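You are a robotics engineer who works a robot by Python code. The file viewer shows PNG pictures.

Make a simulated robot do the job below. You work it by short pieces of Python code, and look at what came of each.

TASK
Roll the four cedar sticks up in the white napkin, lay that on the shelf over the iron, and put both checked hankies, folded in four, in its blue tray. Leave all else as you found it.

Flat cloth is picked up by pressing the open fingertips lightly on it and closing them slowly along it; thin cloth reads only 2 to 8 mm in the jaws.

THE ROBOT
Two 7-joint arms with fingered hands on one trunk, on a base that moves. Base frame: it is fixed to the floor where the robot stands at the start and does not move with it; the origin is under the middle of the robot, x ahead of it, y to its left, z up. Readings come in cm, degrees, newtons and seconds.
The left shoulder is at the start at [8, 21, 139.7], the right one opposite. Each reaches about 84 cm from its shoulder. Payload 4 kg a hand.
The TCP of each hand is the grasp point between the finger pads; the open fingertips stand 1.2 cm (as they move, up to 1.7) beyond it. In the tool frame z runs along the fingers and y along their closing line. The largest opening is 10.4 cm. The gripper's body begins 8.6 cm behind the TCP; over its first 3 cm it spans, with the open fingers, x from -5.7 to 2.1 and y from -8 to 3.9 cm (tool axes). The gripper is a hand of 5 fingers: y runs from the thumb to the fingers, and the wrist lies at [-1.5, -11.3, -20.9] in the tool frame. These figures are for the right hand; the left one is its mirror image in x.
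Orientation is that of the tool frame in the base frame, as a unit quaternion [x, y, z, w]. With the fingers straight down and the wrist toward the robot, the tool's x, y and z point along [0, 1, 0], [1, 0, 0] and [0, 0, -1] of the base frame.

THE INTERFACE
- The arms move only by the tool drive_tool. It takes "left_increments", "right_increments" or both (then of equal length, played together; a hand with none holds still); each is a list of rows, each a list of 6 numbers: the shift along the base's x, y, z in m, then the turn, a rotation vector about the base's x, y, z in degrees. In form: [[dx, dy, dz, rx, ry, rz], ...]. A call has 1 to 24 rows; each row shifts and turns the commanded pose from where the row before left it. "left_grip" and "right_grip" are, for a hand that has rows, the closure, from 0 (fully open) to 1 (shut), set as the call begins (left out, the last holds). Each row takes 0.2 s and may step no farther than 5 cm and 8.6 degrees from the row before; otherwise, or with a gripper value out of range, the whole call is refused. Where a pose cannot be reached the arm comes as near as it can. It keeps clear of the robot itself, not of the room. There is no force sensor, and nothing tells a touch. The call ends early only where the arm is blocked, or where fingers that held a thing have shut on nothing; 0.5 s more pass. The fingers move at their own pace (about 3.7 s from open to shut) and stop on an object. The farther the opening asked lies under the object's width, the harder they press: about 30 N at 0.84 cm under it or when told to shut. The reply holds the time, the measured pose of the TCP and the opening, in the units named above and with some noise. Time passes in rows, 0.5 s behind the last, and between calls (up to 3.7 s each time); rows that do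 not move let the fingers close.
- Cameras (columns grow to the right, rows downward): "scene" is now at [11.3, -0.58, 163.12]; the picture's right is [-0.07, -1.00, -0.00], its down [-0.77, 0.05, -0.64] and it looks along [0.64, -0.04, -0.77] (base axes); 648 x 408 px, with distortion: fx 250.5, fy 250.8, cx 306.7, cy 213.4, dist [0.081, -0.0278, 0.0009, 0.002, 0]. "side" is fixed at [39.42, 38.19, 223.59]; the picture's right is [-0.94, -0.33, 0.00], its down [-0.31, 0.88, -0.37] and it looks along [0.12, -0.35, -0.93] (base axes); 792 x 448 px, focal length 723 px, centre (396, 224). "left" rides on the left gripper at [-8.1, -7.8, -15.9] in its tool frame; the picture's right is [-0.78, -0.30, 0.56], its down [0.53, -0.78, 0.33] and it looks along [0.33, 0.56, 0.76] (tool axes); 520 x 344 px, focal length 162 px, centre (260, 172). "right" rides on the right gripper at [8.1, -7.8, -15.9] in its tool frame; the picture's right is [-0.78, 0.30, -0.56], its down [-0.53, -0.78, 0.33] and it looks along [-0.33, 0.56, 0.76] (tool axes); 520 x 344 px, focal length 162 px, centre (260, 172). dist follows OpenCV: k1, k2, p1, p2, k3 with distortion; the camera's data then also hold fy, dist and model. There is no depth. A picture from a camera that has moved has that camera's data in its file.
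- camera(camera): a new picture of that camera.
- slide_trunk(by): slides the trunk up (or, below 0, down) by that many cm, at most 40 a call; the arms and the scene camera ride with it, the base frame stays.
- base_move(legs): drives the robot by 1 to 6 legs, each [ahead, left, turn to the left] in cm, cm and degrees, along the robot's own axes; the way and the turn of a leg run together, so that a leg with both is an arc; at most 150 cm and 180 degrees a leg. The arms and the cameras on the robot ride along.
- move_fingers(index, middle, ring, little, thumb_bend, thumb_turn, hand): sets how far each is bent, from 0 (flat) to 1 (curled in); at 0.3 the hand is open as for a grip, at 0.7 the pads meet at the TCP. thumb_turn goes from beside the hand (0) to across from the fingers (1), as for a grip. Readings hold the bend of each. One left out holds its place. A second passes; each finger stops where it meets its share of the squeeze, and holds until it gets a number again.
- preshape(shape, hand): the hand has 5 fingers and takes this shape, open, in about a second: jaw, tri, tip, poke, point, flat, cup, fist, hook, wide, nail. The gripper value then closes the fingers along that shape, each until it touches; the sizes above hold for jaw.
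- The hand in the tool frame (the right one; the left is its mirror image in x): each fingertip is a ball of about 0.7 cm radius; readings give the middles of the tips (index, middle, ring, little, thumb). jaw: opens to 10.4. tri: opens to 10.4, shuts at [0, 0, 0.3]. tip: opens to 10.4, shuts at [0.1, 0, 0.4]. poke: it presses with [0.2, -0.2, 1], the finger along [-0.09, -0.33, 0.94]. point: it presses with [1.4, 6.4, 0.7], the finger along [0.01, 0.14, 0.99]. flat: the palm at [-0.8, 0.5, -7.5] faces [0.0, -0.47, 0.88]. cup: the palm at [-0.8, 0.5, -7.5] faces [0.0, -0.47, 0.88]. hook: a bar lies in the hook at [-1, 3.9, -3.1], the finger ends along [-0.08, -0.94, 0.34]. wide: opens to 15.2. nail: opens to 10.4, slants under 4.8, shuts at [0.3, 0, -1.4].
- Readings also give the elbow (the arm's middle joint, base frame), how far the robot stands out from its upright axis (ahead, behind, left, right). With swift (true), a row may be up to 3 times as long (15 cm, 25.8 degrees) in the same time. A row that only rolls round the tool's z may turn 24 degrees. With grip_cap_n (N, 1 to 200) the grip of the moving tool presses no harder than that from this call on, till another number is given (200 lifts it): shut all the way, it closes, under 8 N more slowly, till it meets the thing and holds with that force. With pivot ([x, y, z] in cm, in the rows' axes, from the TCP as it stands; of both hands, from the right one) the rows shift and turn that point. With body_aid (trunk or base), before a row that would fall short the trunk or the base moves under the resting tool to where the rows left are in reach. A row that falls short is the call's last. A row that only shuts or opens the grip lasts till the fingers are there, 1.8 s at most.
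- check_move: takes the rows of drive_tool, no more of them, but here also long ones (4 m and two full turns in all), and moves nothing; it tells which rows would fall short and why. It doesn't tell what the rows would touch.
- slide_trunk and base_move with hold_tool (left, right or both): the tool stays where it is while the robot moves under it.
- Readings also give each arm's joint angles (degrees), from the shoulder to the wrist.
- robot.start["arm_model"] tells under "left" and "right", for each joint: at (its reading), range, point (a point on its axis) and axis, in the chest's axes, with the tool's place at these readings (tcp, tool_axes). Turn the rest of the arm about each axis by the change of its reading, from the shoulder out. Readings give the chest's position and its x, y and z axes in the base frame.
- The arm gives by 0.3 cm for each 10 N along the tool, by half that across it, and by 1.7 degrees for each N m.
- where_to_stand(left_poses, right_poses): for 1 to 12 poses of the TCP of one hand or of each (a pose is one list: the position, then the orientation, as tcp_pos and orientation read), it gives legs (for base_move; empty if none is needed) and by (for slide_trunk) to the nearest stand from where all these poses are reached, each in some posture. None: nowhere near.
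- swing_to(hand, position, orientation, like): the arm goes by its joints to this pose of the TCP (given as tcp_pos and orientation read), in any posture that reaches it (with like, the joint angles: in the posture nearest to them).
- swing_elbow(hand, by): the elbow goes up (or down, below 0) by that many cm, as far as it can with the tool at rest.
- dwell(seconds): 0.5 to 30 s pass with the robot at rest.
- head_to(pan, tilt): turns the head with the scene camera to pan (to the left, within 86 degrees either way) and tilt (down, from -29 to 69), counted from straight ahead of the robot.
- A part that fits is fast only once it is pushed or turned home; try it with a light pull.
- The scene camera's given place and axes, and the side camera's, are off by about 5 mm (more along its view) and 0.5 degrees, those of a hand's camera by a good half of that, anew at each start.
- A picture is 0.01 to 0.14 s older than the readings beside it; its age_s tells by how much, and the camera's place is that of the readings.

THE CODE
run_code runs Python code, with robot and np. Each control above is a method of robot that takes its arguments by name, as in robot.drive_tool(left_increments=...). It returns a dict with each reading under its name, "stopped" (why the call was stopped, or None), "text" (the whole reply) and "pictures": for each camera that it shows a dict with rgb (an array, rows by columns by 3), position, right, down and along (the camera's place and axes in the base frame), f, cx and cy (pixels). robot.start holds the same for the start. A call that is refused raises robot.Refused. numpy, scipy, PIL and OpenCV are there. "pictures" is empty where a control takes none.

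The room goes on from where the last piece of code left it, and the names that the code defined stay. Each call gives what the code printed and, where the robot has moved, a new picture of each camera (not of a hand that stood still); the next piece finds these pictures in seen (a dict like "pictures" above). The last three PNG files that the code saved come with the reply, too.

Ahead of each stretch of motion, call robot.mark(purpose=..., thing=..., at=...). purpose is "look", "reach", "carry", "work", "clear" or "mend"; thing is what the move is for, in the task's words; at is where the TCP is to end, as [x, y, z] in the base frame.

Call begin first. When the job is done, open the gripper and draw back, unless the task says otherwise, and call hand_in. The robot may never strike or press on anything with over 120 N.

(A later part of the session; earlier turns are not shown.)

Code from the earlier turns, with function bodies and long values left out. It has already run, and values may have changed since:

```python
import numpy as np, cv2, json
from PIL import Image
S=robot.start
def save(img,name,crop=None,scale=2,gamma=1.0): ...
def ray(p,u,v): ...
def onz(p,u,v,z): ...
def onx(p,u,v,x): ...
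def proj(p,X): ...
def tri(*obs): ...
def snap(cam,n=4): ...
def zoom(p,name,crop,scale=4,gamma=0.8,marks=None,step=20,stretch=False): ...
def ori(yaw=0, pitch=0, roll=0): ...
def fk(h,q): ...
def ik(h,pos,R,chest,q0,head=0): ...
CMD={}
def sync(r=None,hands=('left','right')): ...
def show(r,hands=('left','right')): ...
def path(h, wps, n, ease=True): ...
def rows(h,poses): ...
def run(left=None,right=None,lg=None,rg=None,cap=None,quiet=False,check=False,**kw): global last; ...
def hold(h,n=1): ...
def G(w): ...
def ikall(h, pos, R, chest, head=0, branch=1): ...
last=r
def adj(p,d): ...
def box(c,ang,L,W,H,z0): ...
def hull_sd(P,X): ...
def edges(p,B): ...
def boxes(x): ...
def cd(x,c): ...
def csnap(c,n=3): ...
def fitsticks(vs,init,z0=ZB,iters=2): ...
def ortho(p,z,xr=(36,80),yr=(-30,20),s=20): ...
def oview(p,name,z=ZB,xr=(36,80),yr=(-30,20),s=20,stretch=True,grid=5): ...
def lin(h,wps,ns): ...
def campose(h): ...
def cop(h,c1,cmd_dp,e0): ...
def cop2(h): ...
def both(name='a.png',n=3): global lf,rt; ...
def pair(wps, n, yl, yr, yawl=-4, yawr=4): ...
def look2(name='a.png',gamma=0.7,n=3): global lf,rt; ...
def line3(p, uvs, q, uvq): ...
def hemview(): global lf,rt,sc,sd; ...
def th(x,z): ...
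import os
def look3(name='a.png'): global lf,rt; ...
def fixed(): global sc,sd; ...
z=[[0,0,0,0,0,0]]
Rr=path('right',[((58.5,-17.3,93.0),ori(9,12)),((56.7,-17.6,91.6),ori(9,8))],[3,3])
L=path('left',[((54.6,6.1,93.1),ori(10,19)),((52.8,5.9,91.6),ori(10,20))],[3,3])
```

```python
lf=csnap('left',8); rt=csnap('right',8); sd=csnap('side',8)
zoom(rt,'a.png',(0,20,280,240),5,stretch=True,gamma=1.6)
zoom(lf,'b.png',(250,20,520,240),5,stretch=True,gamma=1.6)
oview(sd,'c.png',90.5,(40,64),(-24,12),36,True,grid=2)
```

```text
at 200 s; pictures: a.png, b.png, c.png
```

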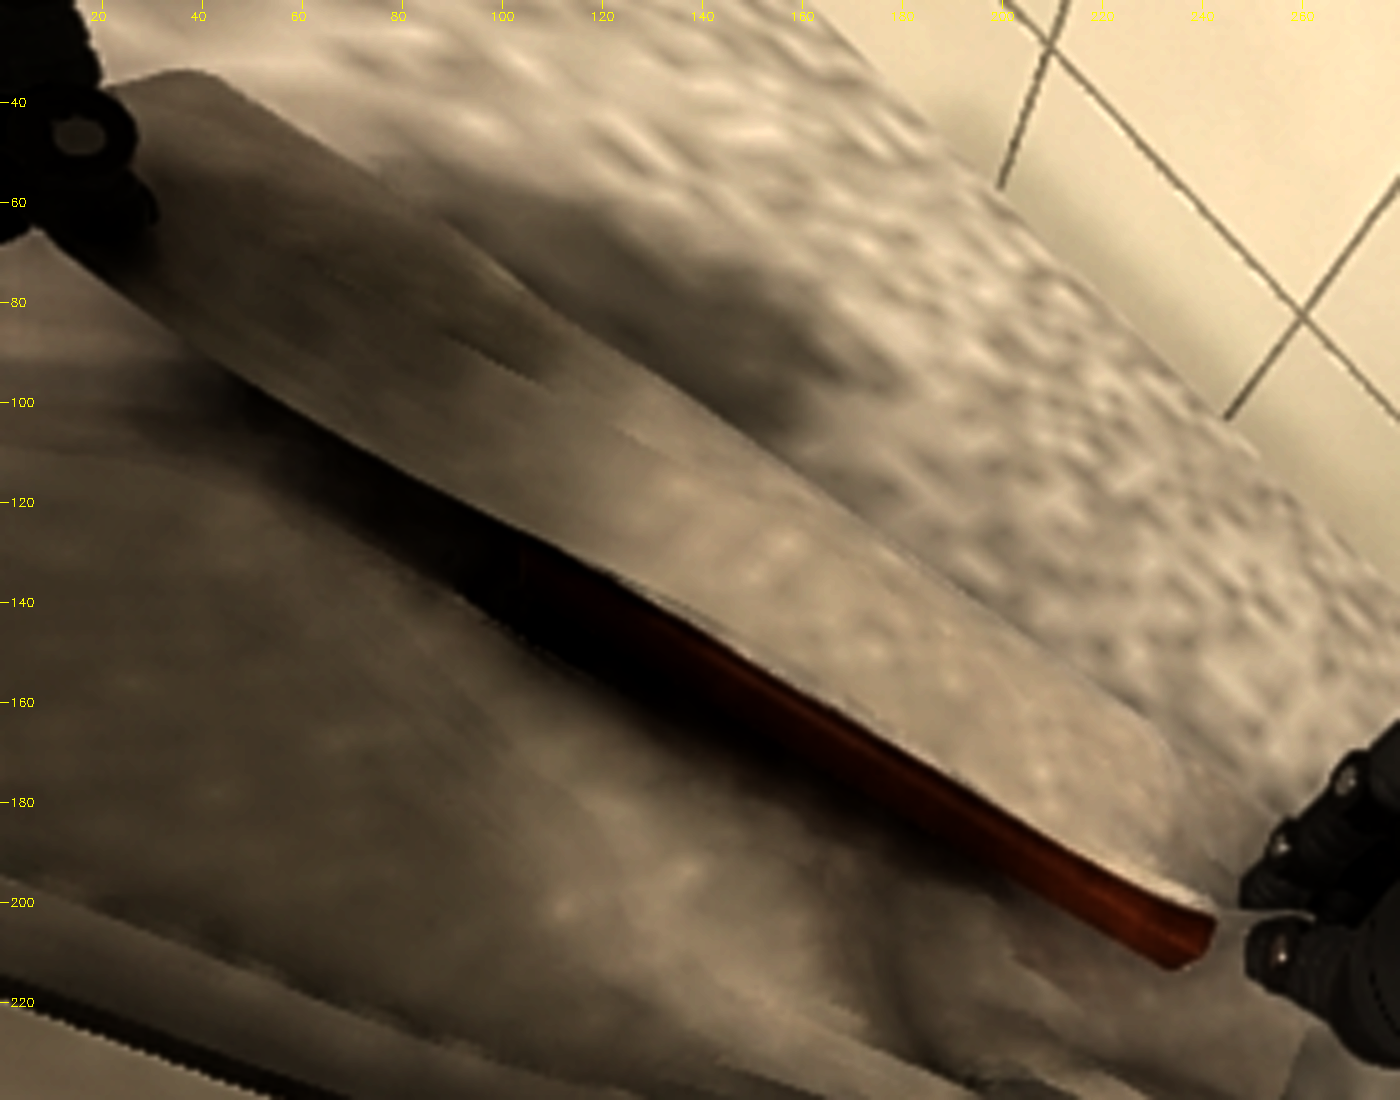

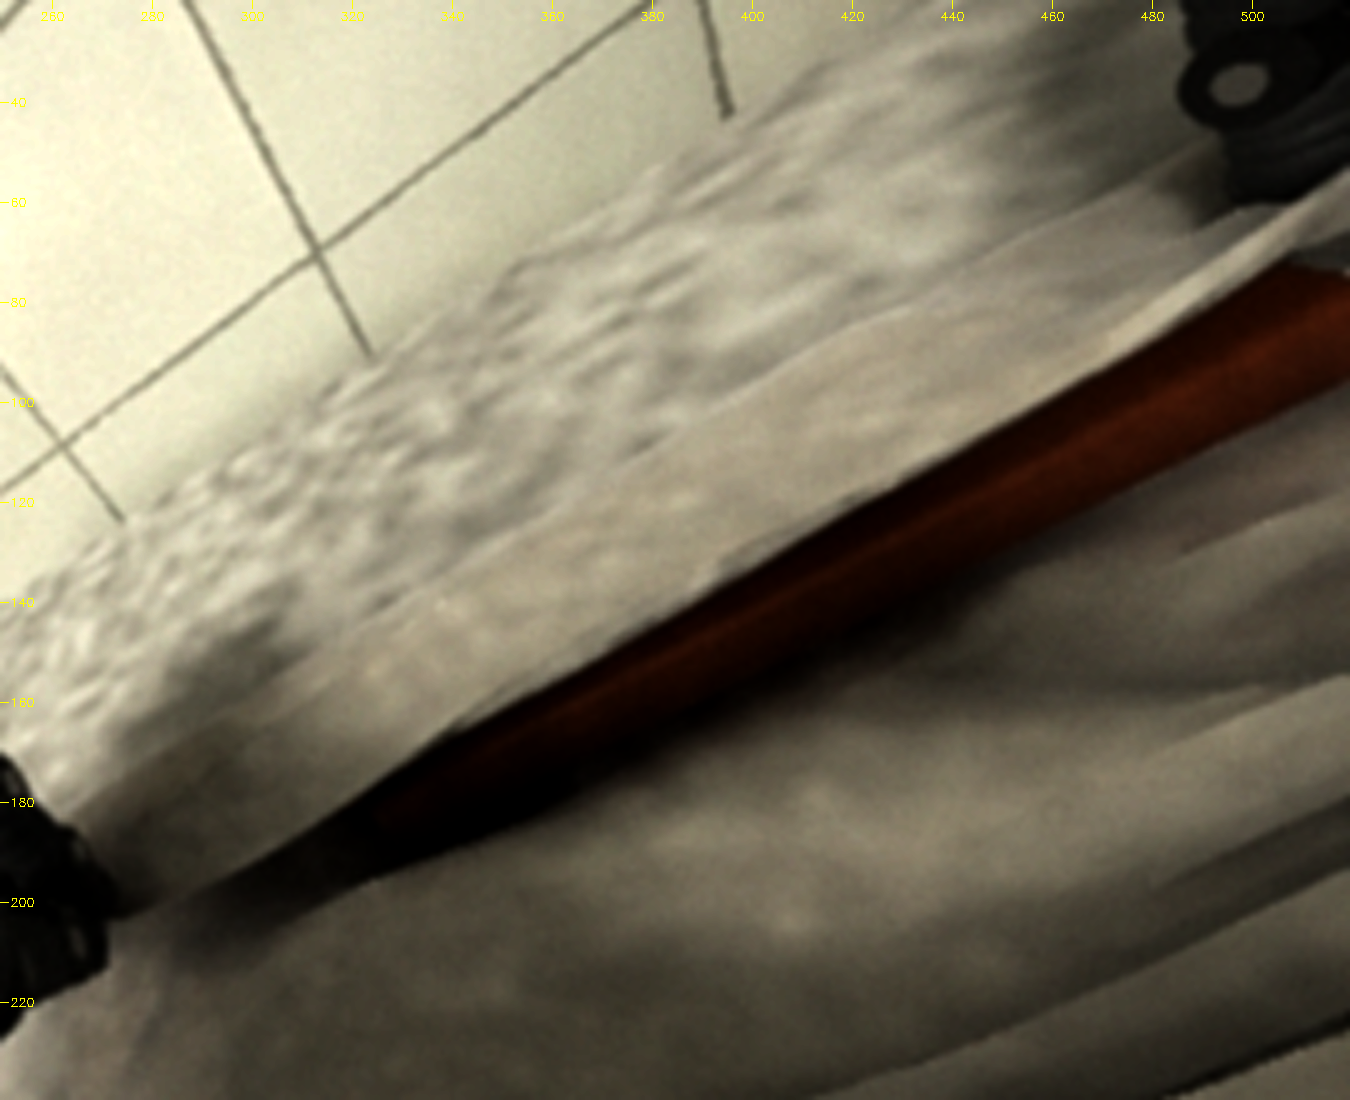

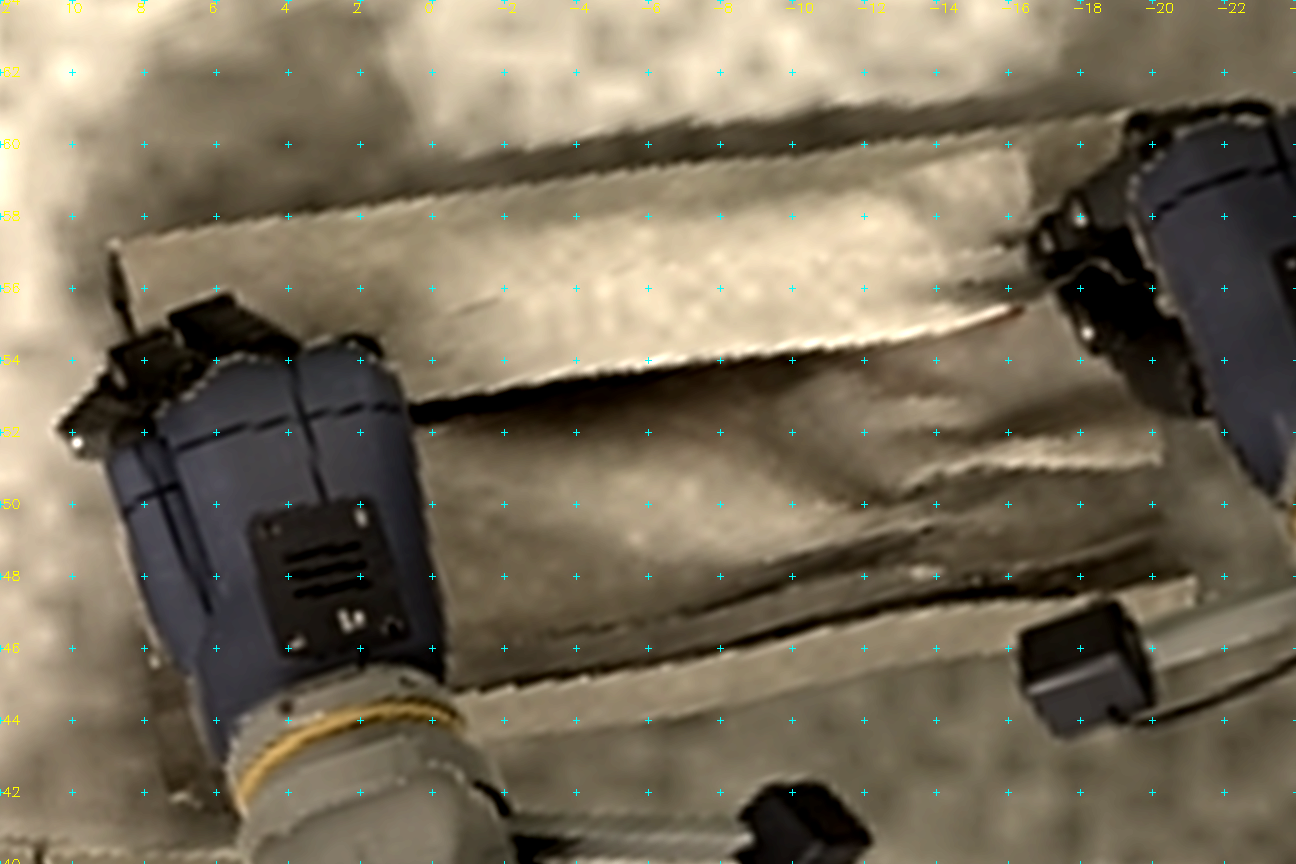

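```python
robot.mark(purpose='clear',thing='white napkin (far flap)',at=[51.4,5.7,90.9])
L=path('left',[((52.3,5.8,90.9),ori(9,16)),((51.4,5.7,90.9),ori(8,12))],[3,4])
Rr=path('right',[((56.2,-17.7,91.1),ori(9,6)),((55.3,-17.8,91.1),ori(8,4))],[3,4])
r=run(left=L,right=Rr,lg=G(2.3),rg=G(2.3))
look3(); fixed()
```

```text
t 202.4 stopped None
left [51.35, 5.71, 90.93] err [-0.05  0.01  0.03] [ 0.4 -0.1 -0.4] w 2.27 bend [0.61, 0.61, 0.62, 0.61, 0.61, 1.0]
   tips [[-0.6, 1.91, 0.48], [1.16, 1.86, 0.44], [2.77, 1.87, 0.02], [4.23, 2.17, -1.19], [-0.05, -1.95, 0.31]] q [56.1, 28.0, -95.0, 110.4, -11.3, -76.6, 54.9] elb [17.3, 26.9, 99.3]
right [55.31, -17.84, 91.16] err [ 0.01 -0.04  0.06] [-0.1 -0.1 -0.1] w 2.24 bend [0.61, 0.61, 0.61, 0.61, 0.61, 1.0]
   tips [[0.57, 1.91, 0.4], [-1.07, 1.71, 0.33], [-2.8, 1.91, -0.06], [-4.32, 2.14, -1.22], [-0.02, -1.9, 0.27]] q [36.3, 83.4, -115.8, 100.0, -147.8, 52.5, -95.9] elb [33.8, -47.3, 123.1]
at 202 s; pictures: scene, right, left, side, a.png, b.png, c.png
```

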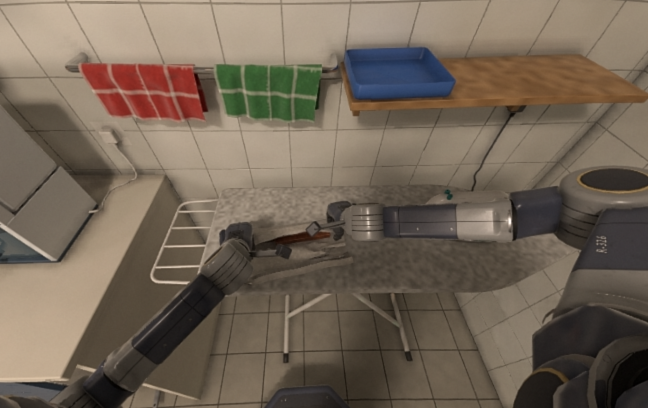

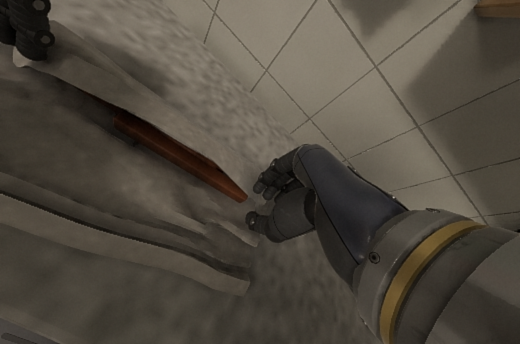

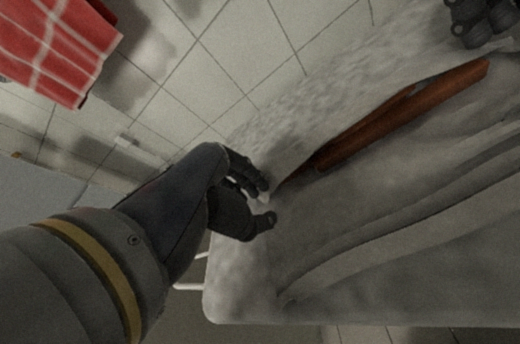

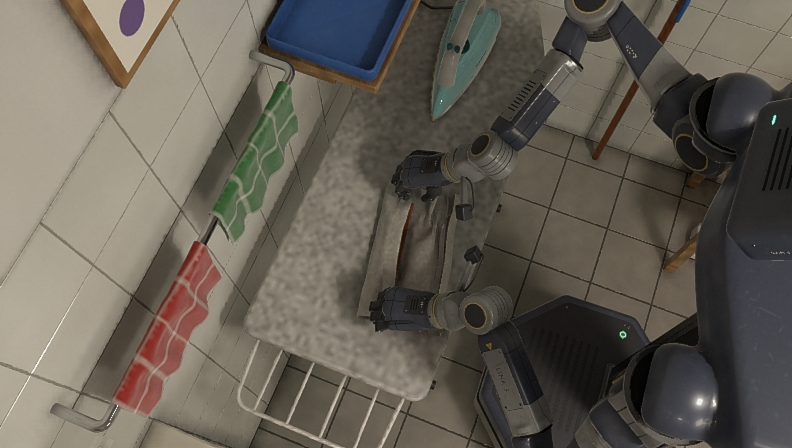

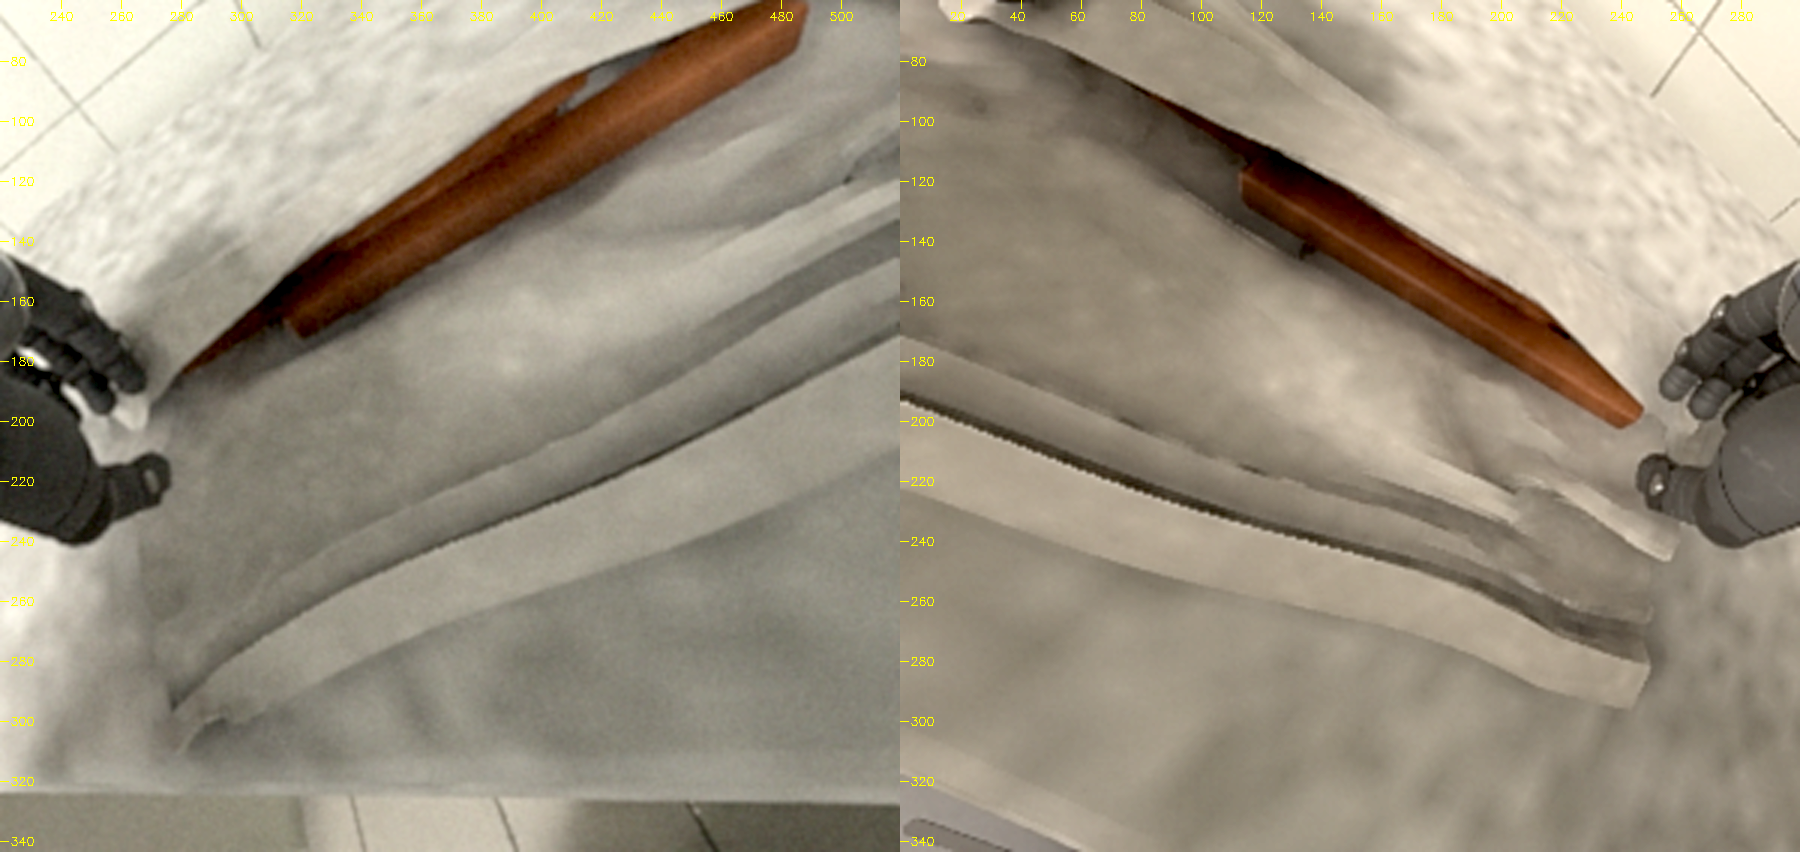

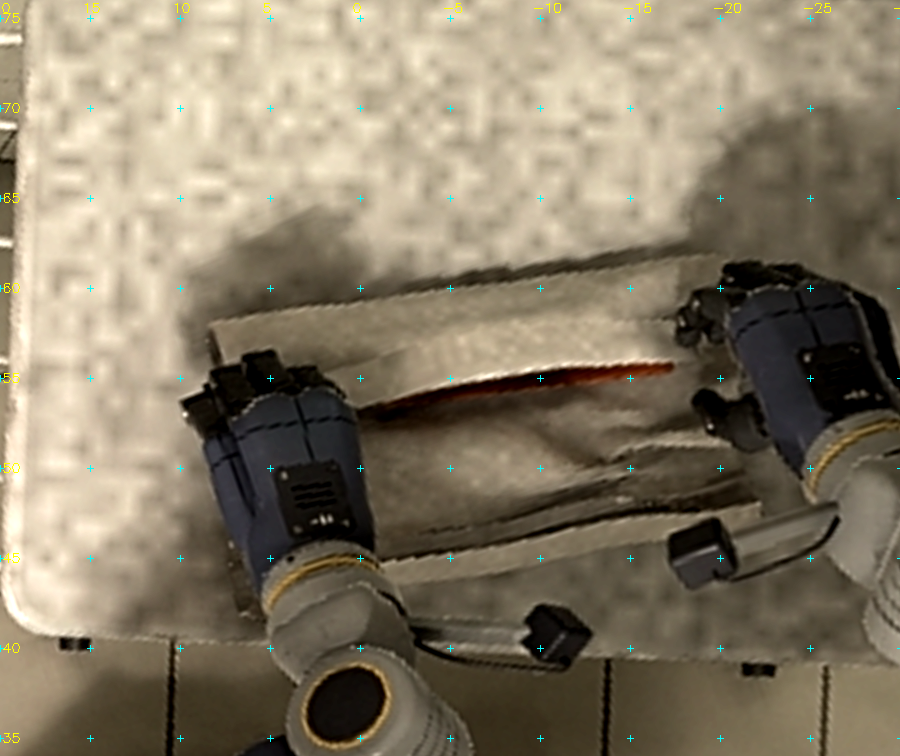

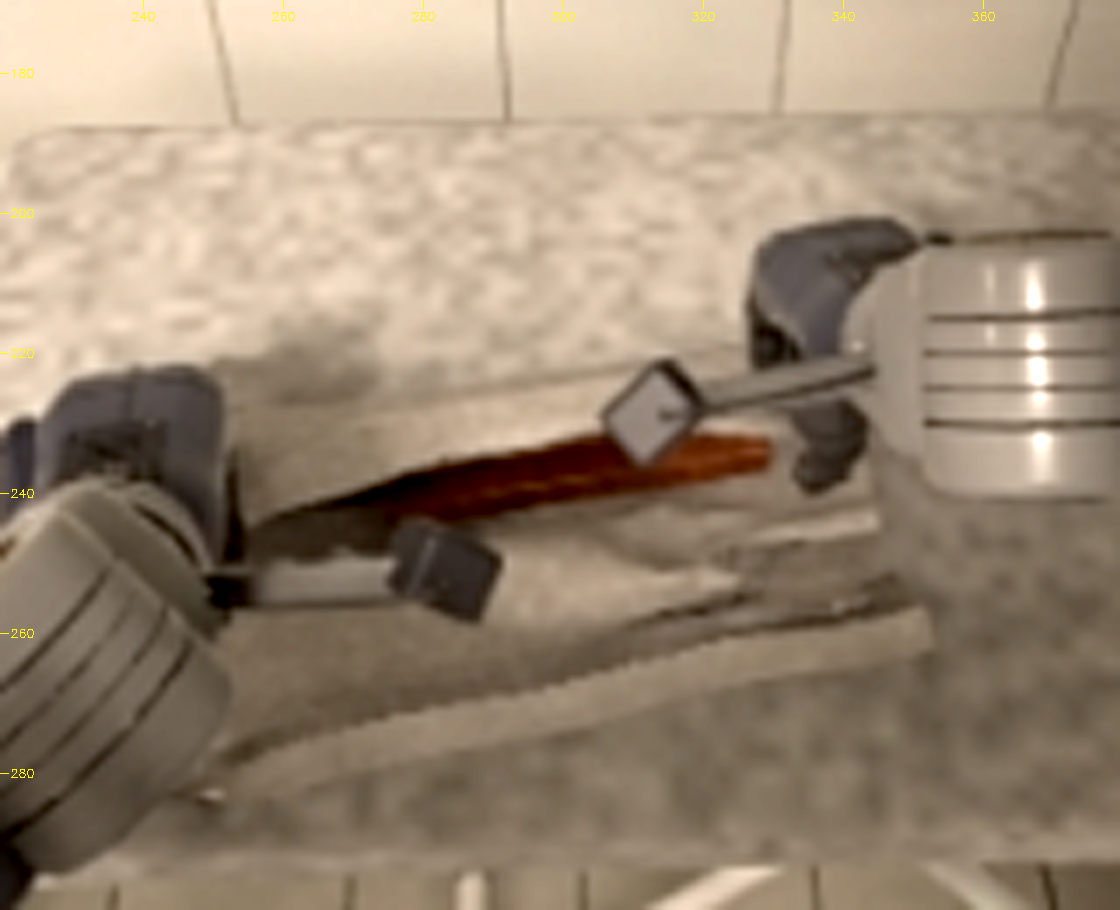

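```python
lf=csnap('left',10); rt=csnap('right',10); sd=csnap('side',10)
def zs(p,name,crop,scale,lo=None,hi=None,marks=None):
    q=dict(p); a=p['rgb'].astype(float); c=a[crop[1]:crop[3],crop[0]:crop[2]]
    l,h=np.percentile(c,(lo or 25,hi or 99.8)); q['rgb']=(np.clip((a-l)/(h-l),0,1)*255).astype(np.uint8)
    zoom(q,name,crop,scale,gamma=1.0,marks=marks)
zs(rt,'_1.png',(170,110,300,240),6); zs(lf,'_2.png',(220,100,350,230),6)
zs(rt,'_3.png',(0,0,130,130),6); zs(lf,'_4.png',(390,0,520,130),6)
I=[np.array(Image.open('_%d.png'%i)) for i in (1,2,3,4)]
for i in (1,2,3,4): os.remove('_%d.png'%i)
Image.fromarray(np.hstack([I[1],I[0]])).save('a.png'); Image.fromarray(np.hstack([I[2],I[3]])).save('b.png')
oview(sd,'c.png',90.0,(46,64),(-24,12),40,True,grid=2)
```

```text
at 202 s; pictures: a.png, b.png, c.png
```

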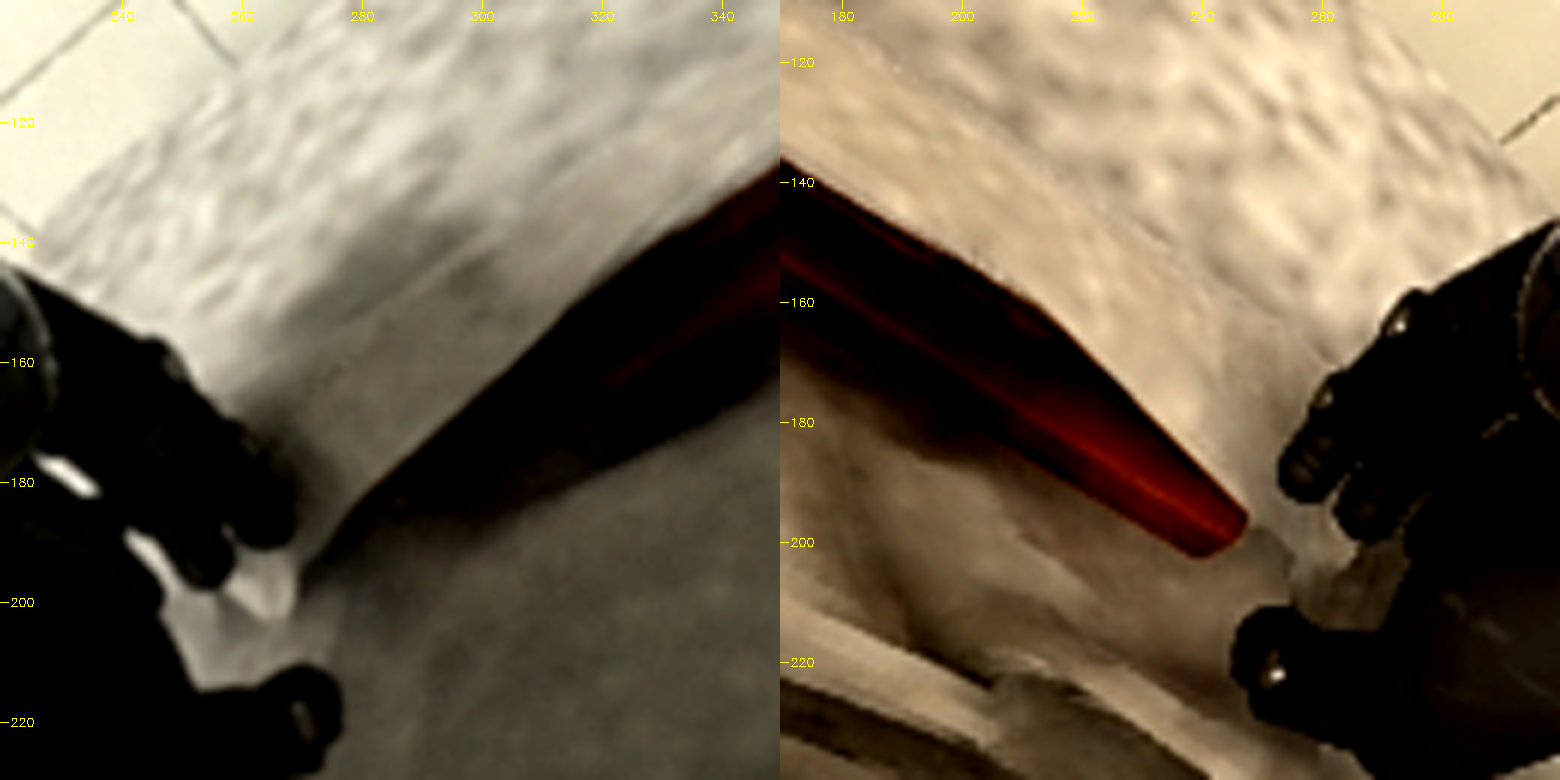

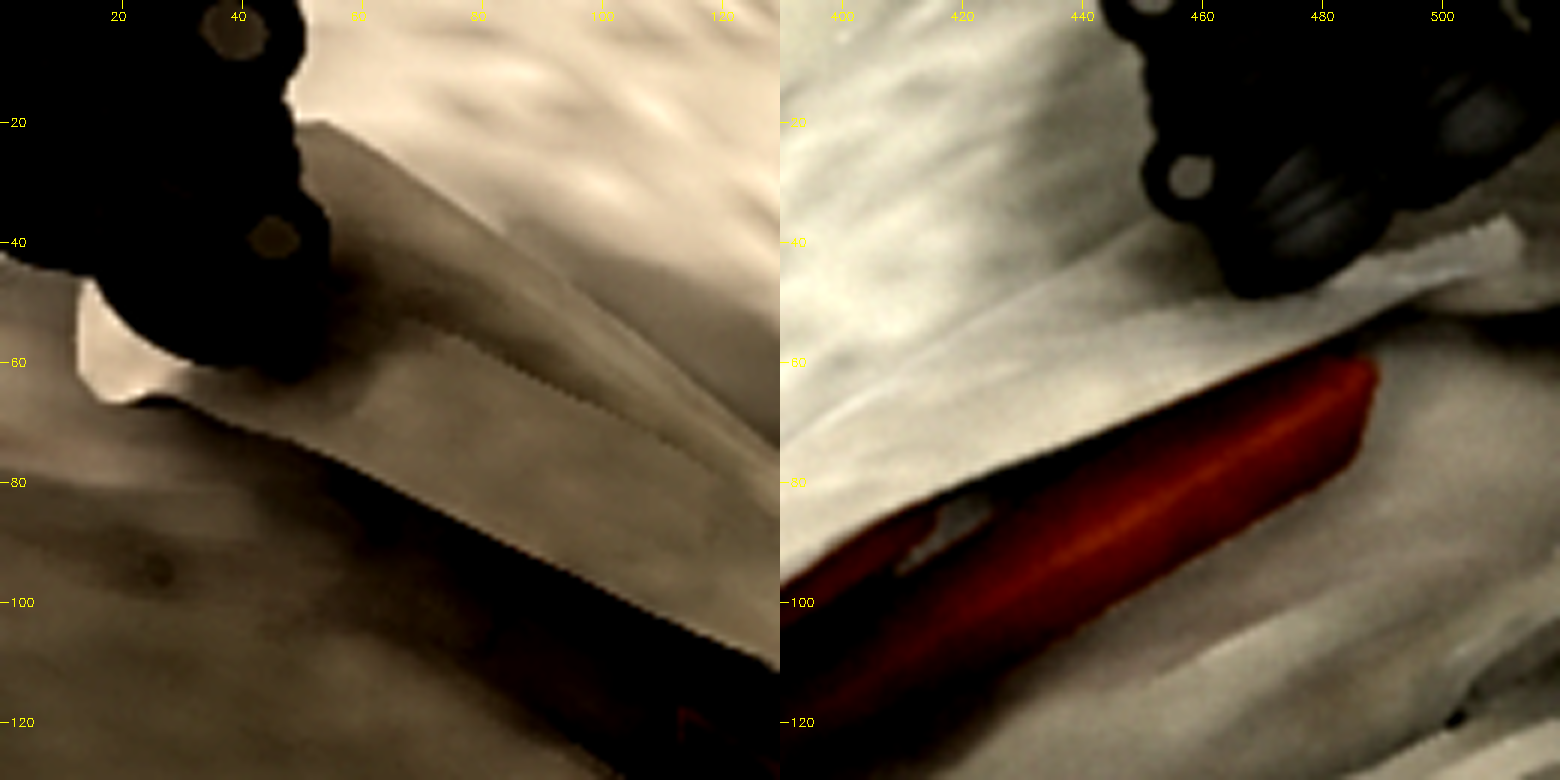

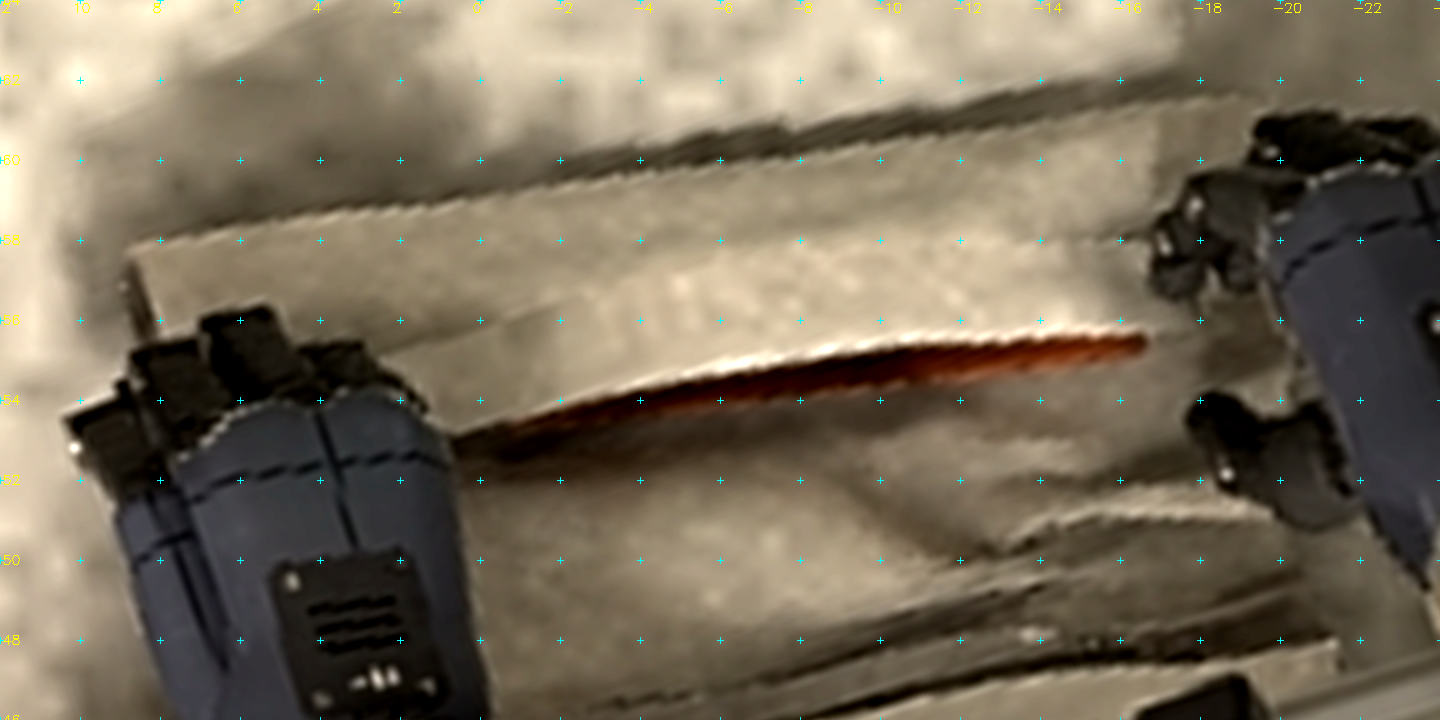

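```python
print(lf['position'].round(1),rt['position'].round(1))
ims=[]
for z in (88.2,89.2,90.2):
    ims.append(np.hstack([oview(p,None,z,(39,52),(-24,10),16,True,grid=2) for p in (sd,rt,lf)]))
Image.fromarray(np.vstack(ims)).save('a.png')
zs(rt,'b.png',(170,200,290,310),9,lo=1); zs(lf,'c.png',(250,230,370,335),9,lo=1)
```

```text
[ 41.3  -3.8 104.7] [ 45.1 -11.1 106.7]
at 202 s; pictures: a.png, b.png, c.png
```

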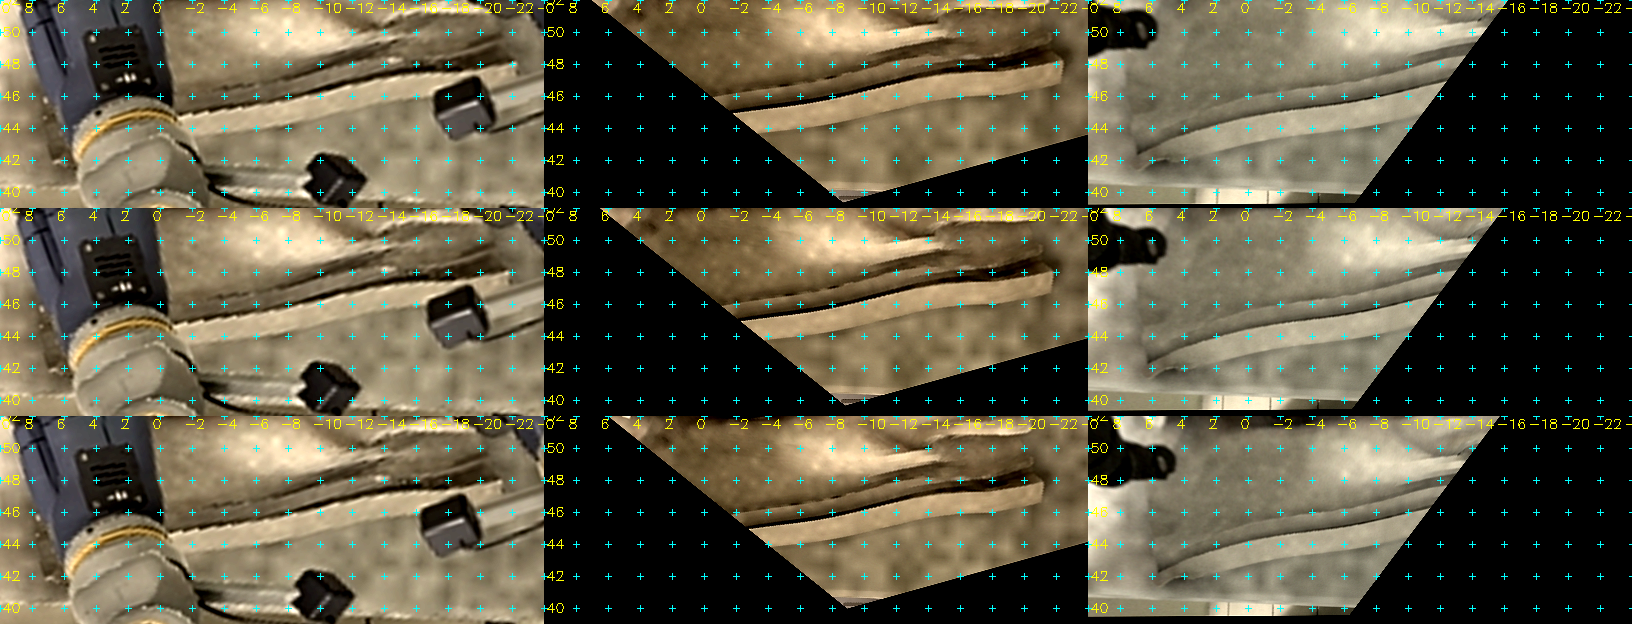

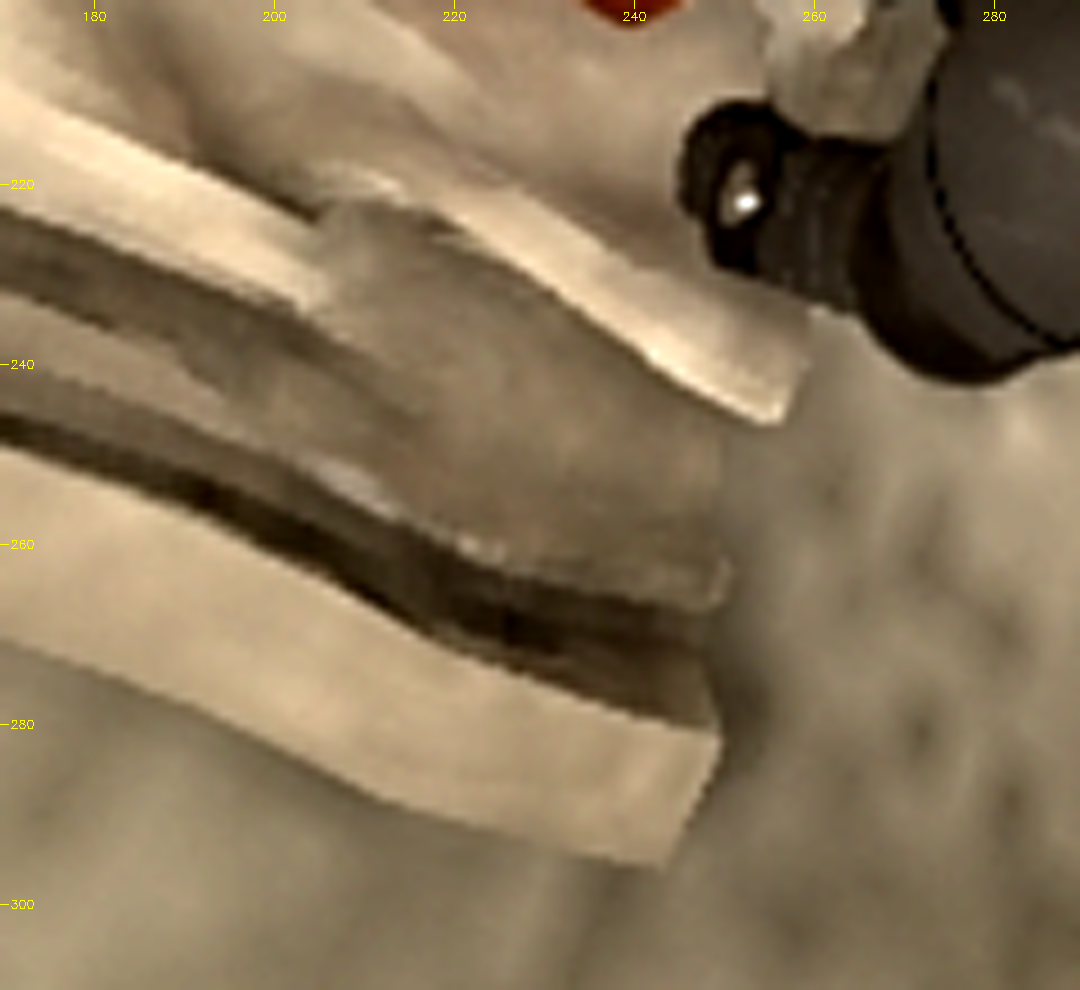

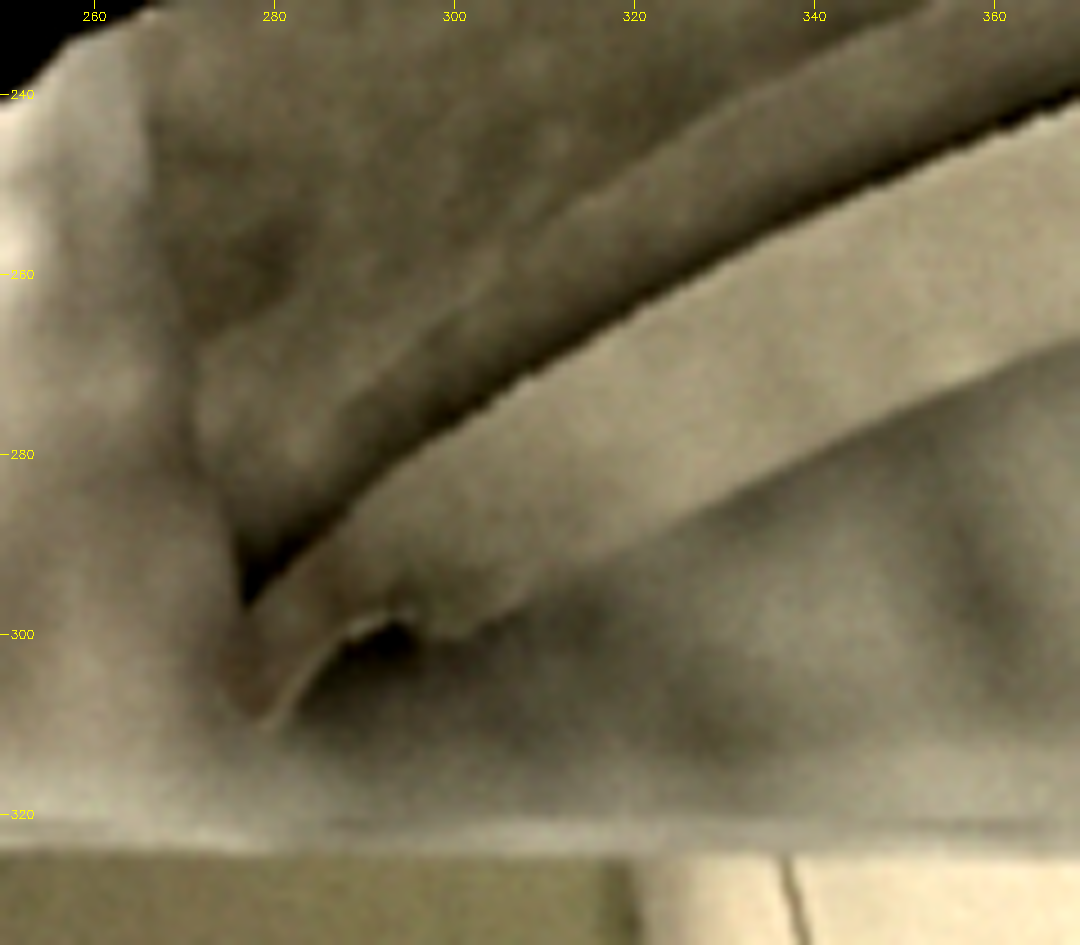

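```python
robot.mark(purpose='reach',thing='white napkin (near edge)',at=[43.7,2.8,88.9])
L=path('left',[((49.0,5.0,92.0),ori(7,8)),((43.9,2.9,91.0),ori(5,0.2)),((43.7,2.8,89.6),None),((43.7,2.8,88.85),None)],[3,5,2,2])
Rr=path('right',[((52.8,-18.1,92.2),ori(7,2)),((47.9,-18.3,91.0),ori(5,0.0)),((47.8,-18.3,89.6),None),((47.8,-18.3,88.85),None)],[3,5,2,2])
run(left=L,right=Rr,check=True)
r=run(left=L,right=Rr,lg=G(2.9),rg=G(2.9))
both(); fixed()
```

```text
left rows 12 max step 1.39 1.61
right rows 12 max step 1.27 0.75
every row is in reach
left fingertips at the last pose, as now bent (base frame): [[45.6, 2.3, 88.5], [45.5, 4.0, 88.5], [45.3, 5.7, 88.9], [45.4, 7.2, 90.1], [41.7, 2.6, 88.6]]
right fingertips at the last pose, as now bent (base frame): [[49.6, -17.6, 88.5], [49.7, -19.3, 88.5], [49.9, -21.0, 88.9], [50.3, -22.4, 90.1], [45.9, -18.5, 88.6]]
t 205.2 stopped None
left [43.64, 2.77, 89.18] err [-0.06 -0.03  0.33] [ 0.2 -0.3 -0.2] w 2.94 bend [0.59, 0.59, 0.59, 0.59, 0.59, 1.0]
   tips [[-0.57, 2.22, 0.4], [1.05, 2.17, 0.33], [2.8, 2.18, 0.0], [4.3, 2.37, -1.22], [-0.07, -2.23, 0.32]] q [59.8, 24.5, -102.7, 116.4, -5.9, -87.0, 53.3] elb [15.8, 26.0, 98.6]
right [47.79, -18.34, 89.14] err [-0.01 -0.04  0.29] [ 0.2  0.  -0.1] w 2.81 bend [0.59, 0.59, 0.59, 0.59, 0.59, 1.0]
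   tips [[0.67, 2.17, 0.4], [-1.04, 2.1, 0.41], [-2.85, 2.15, 0.13], [-4.26, 2.41, -1.22], [-0.01, -2.16, 0.32]] q [39.5, 80.2, -120.5, 110.6, -152.8, 60.8, -87.5] elb [32.6, -48.4, 121.7]
at 205 s; pictures: scene, right, left, side, a.png, b.png, c.png
```

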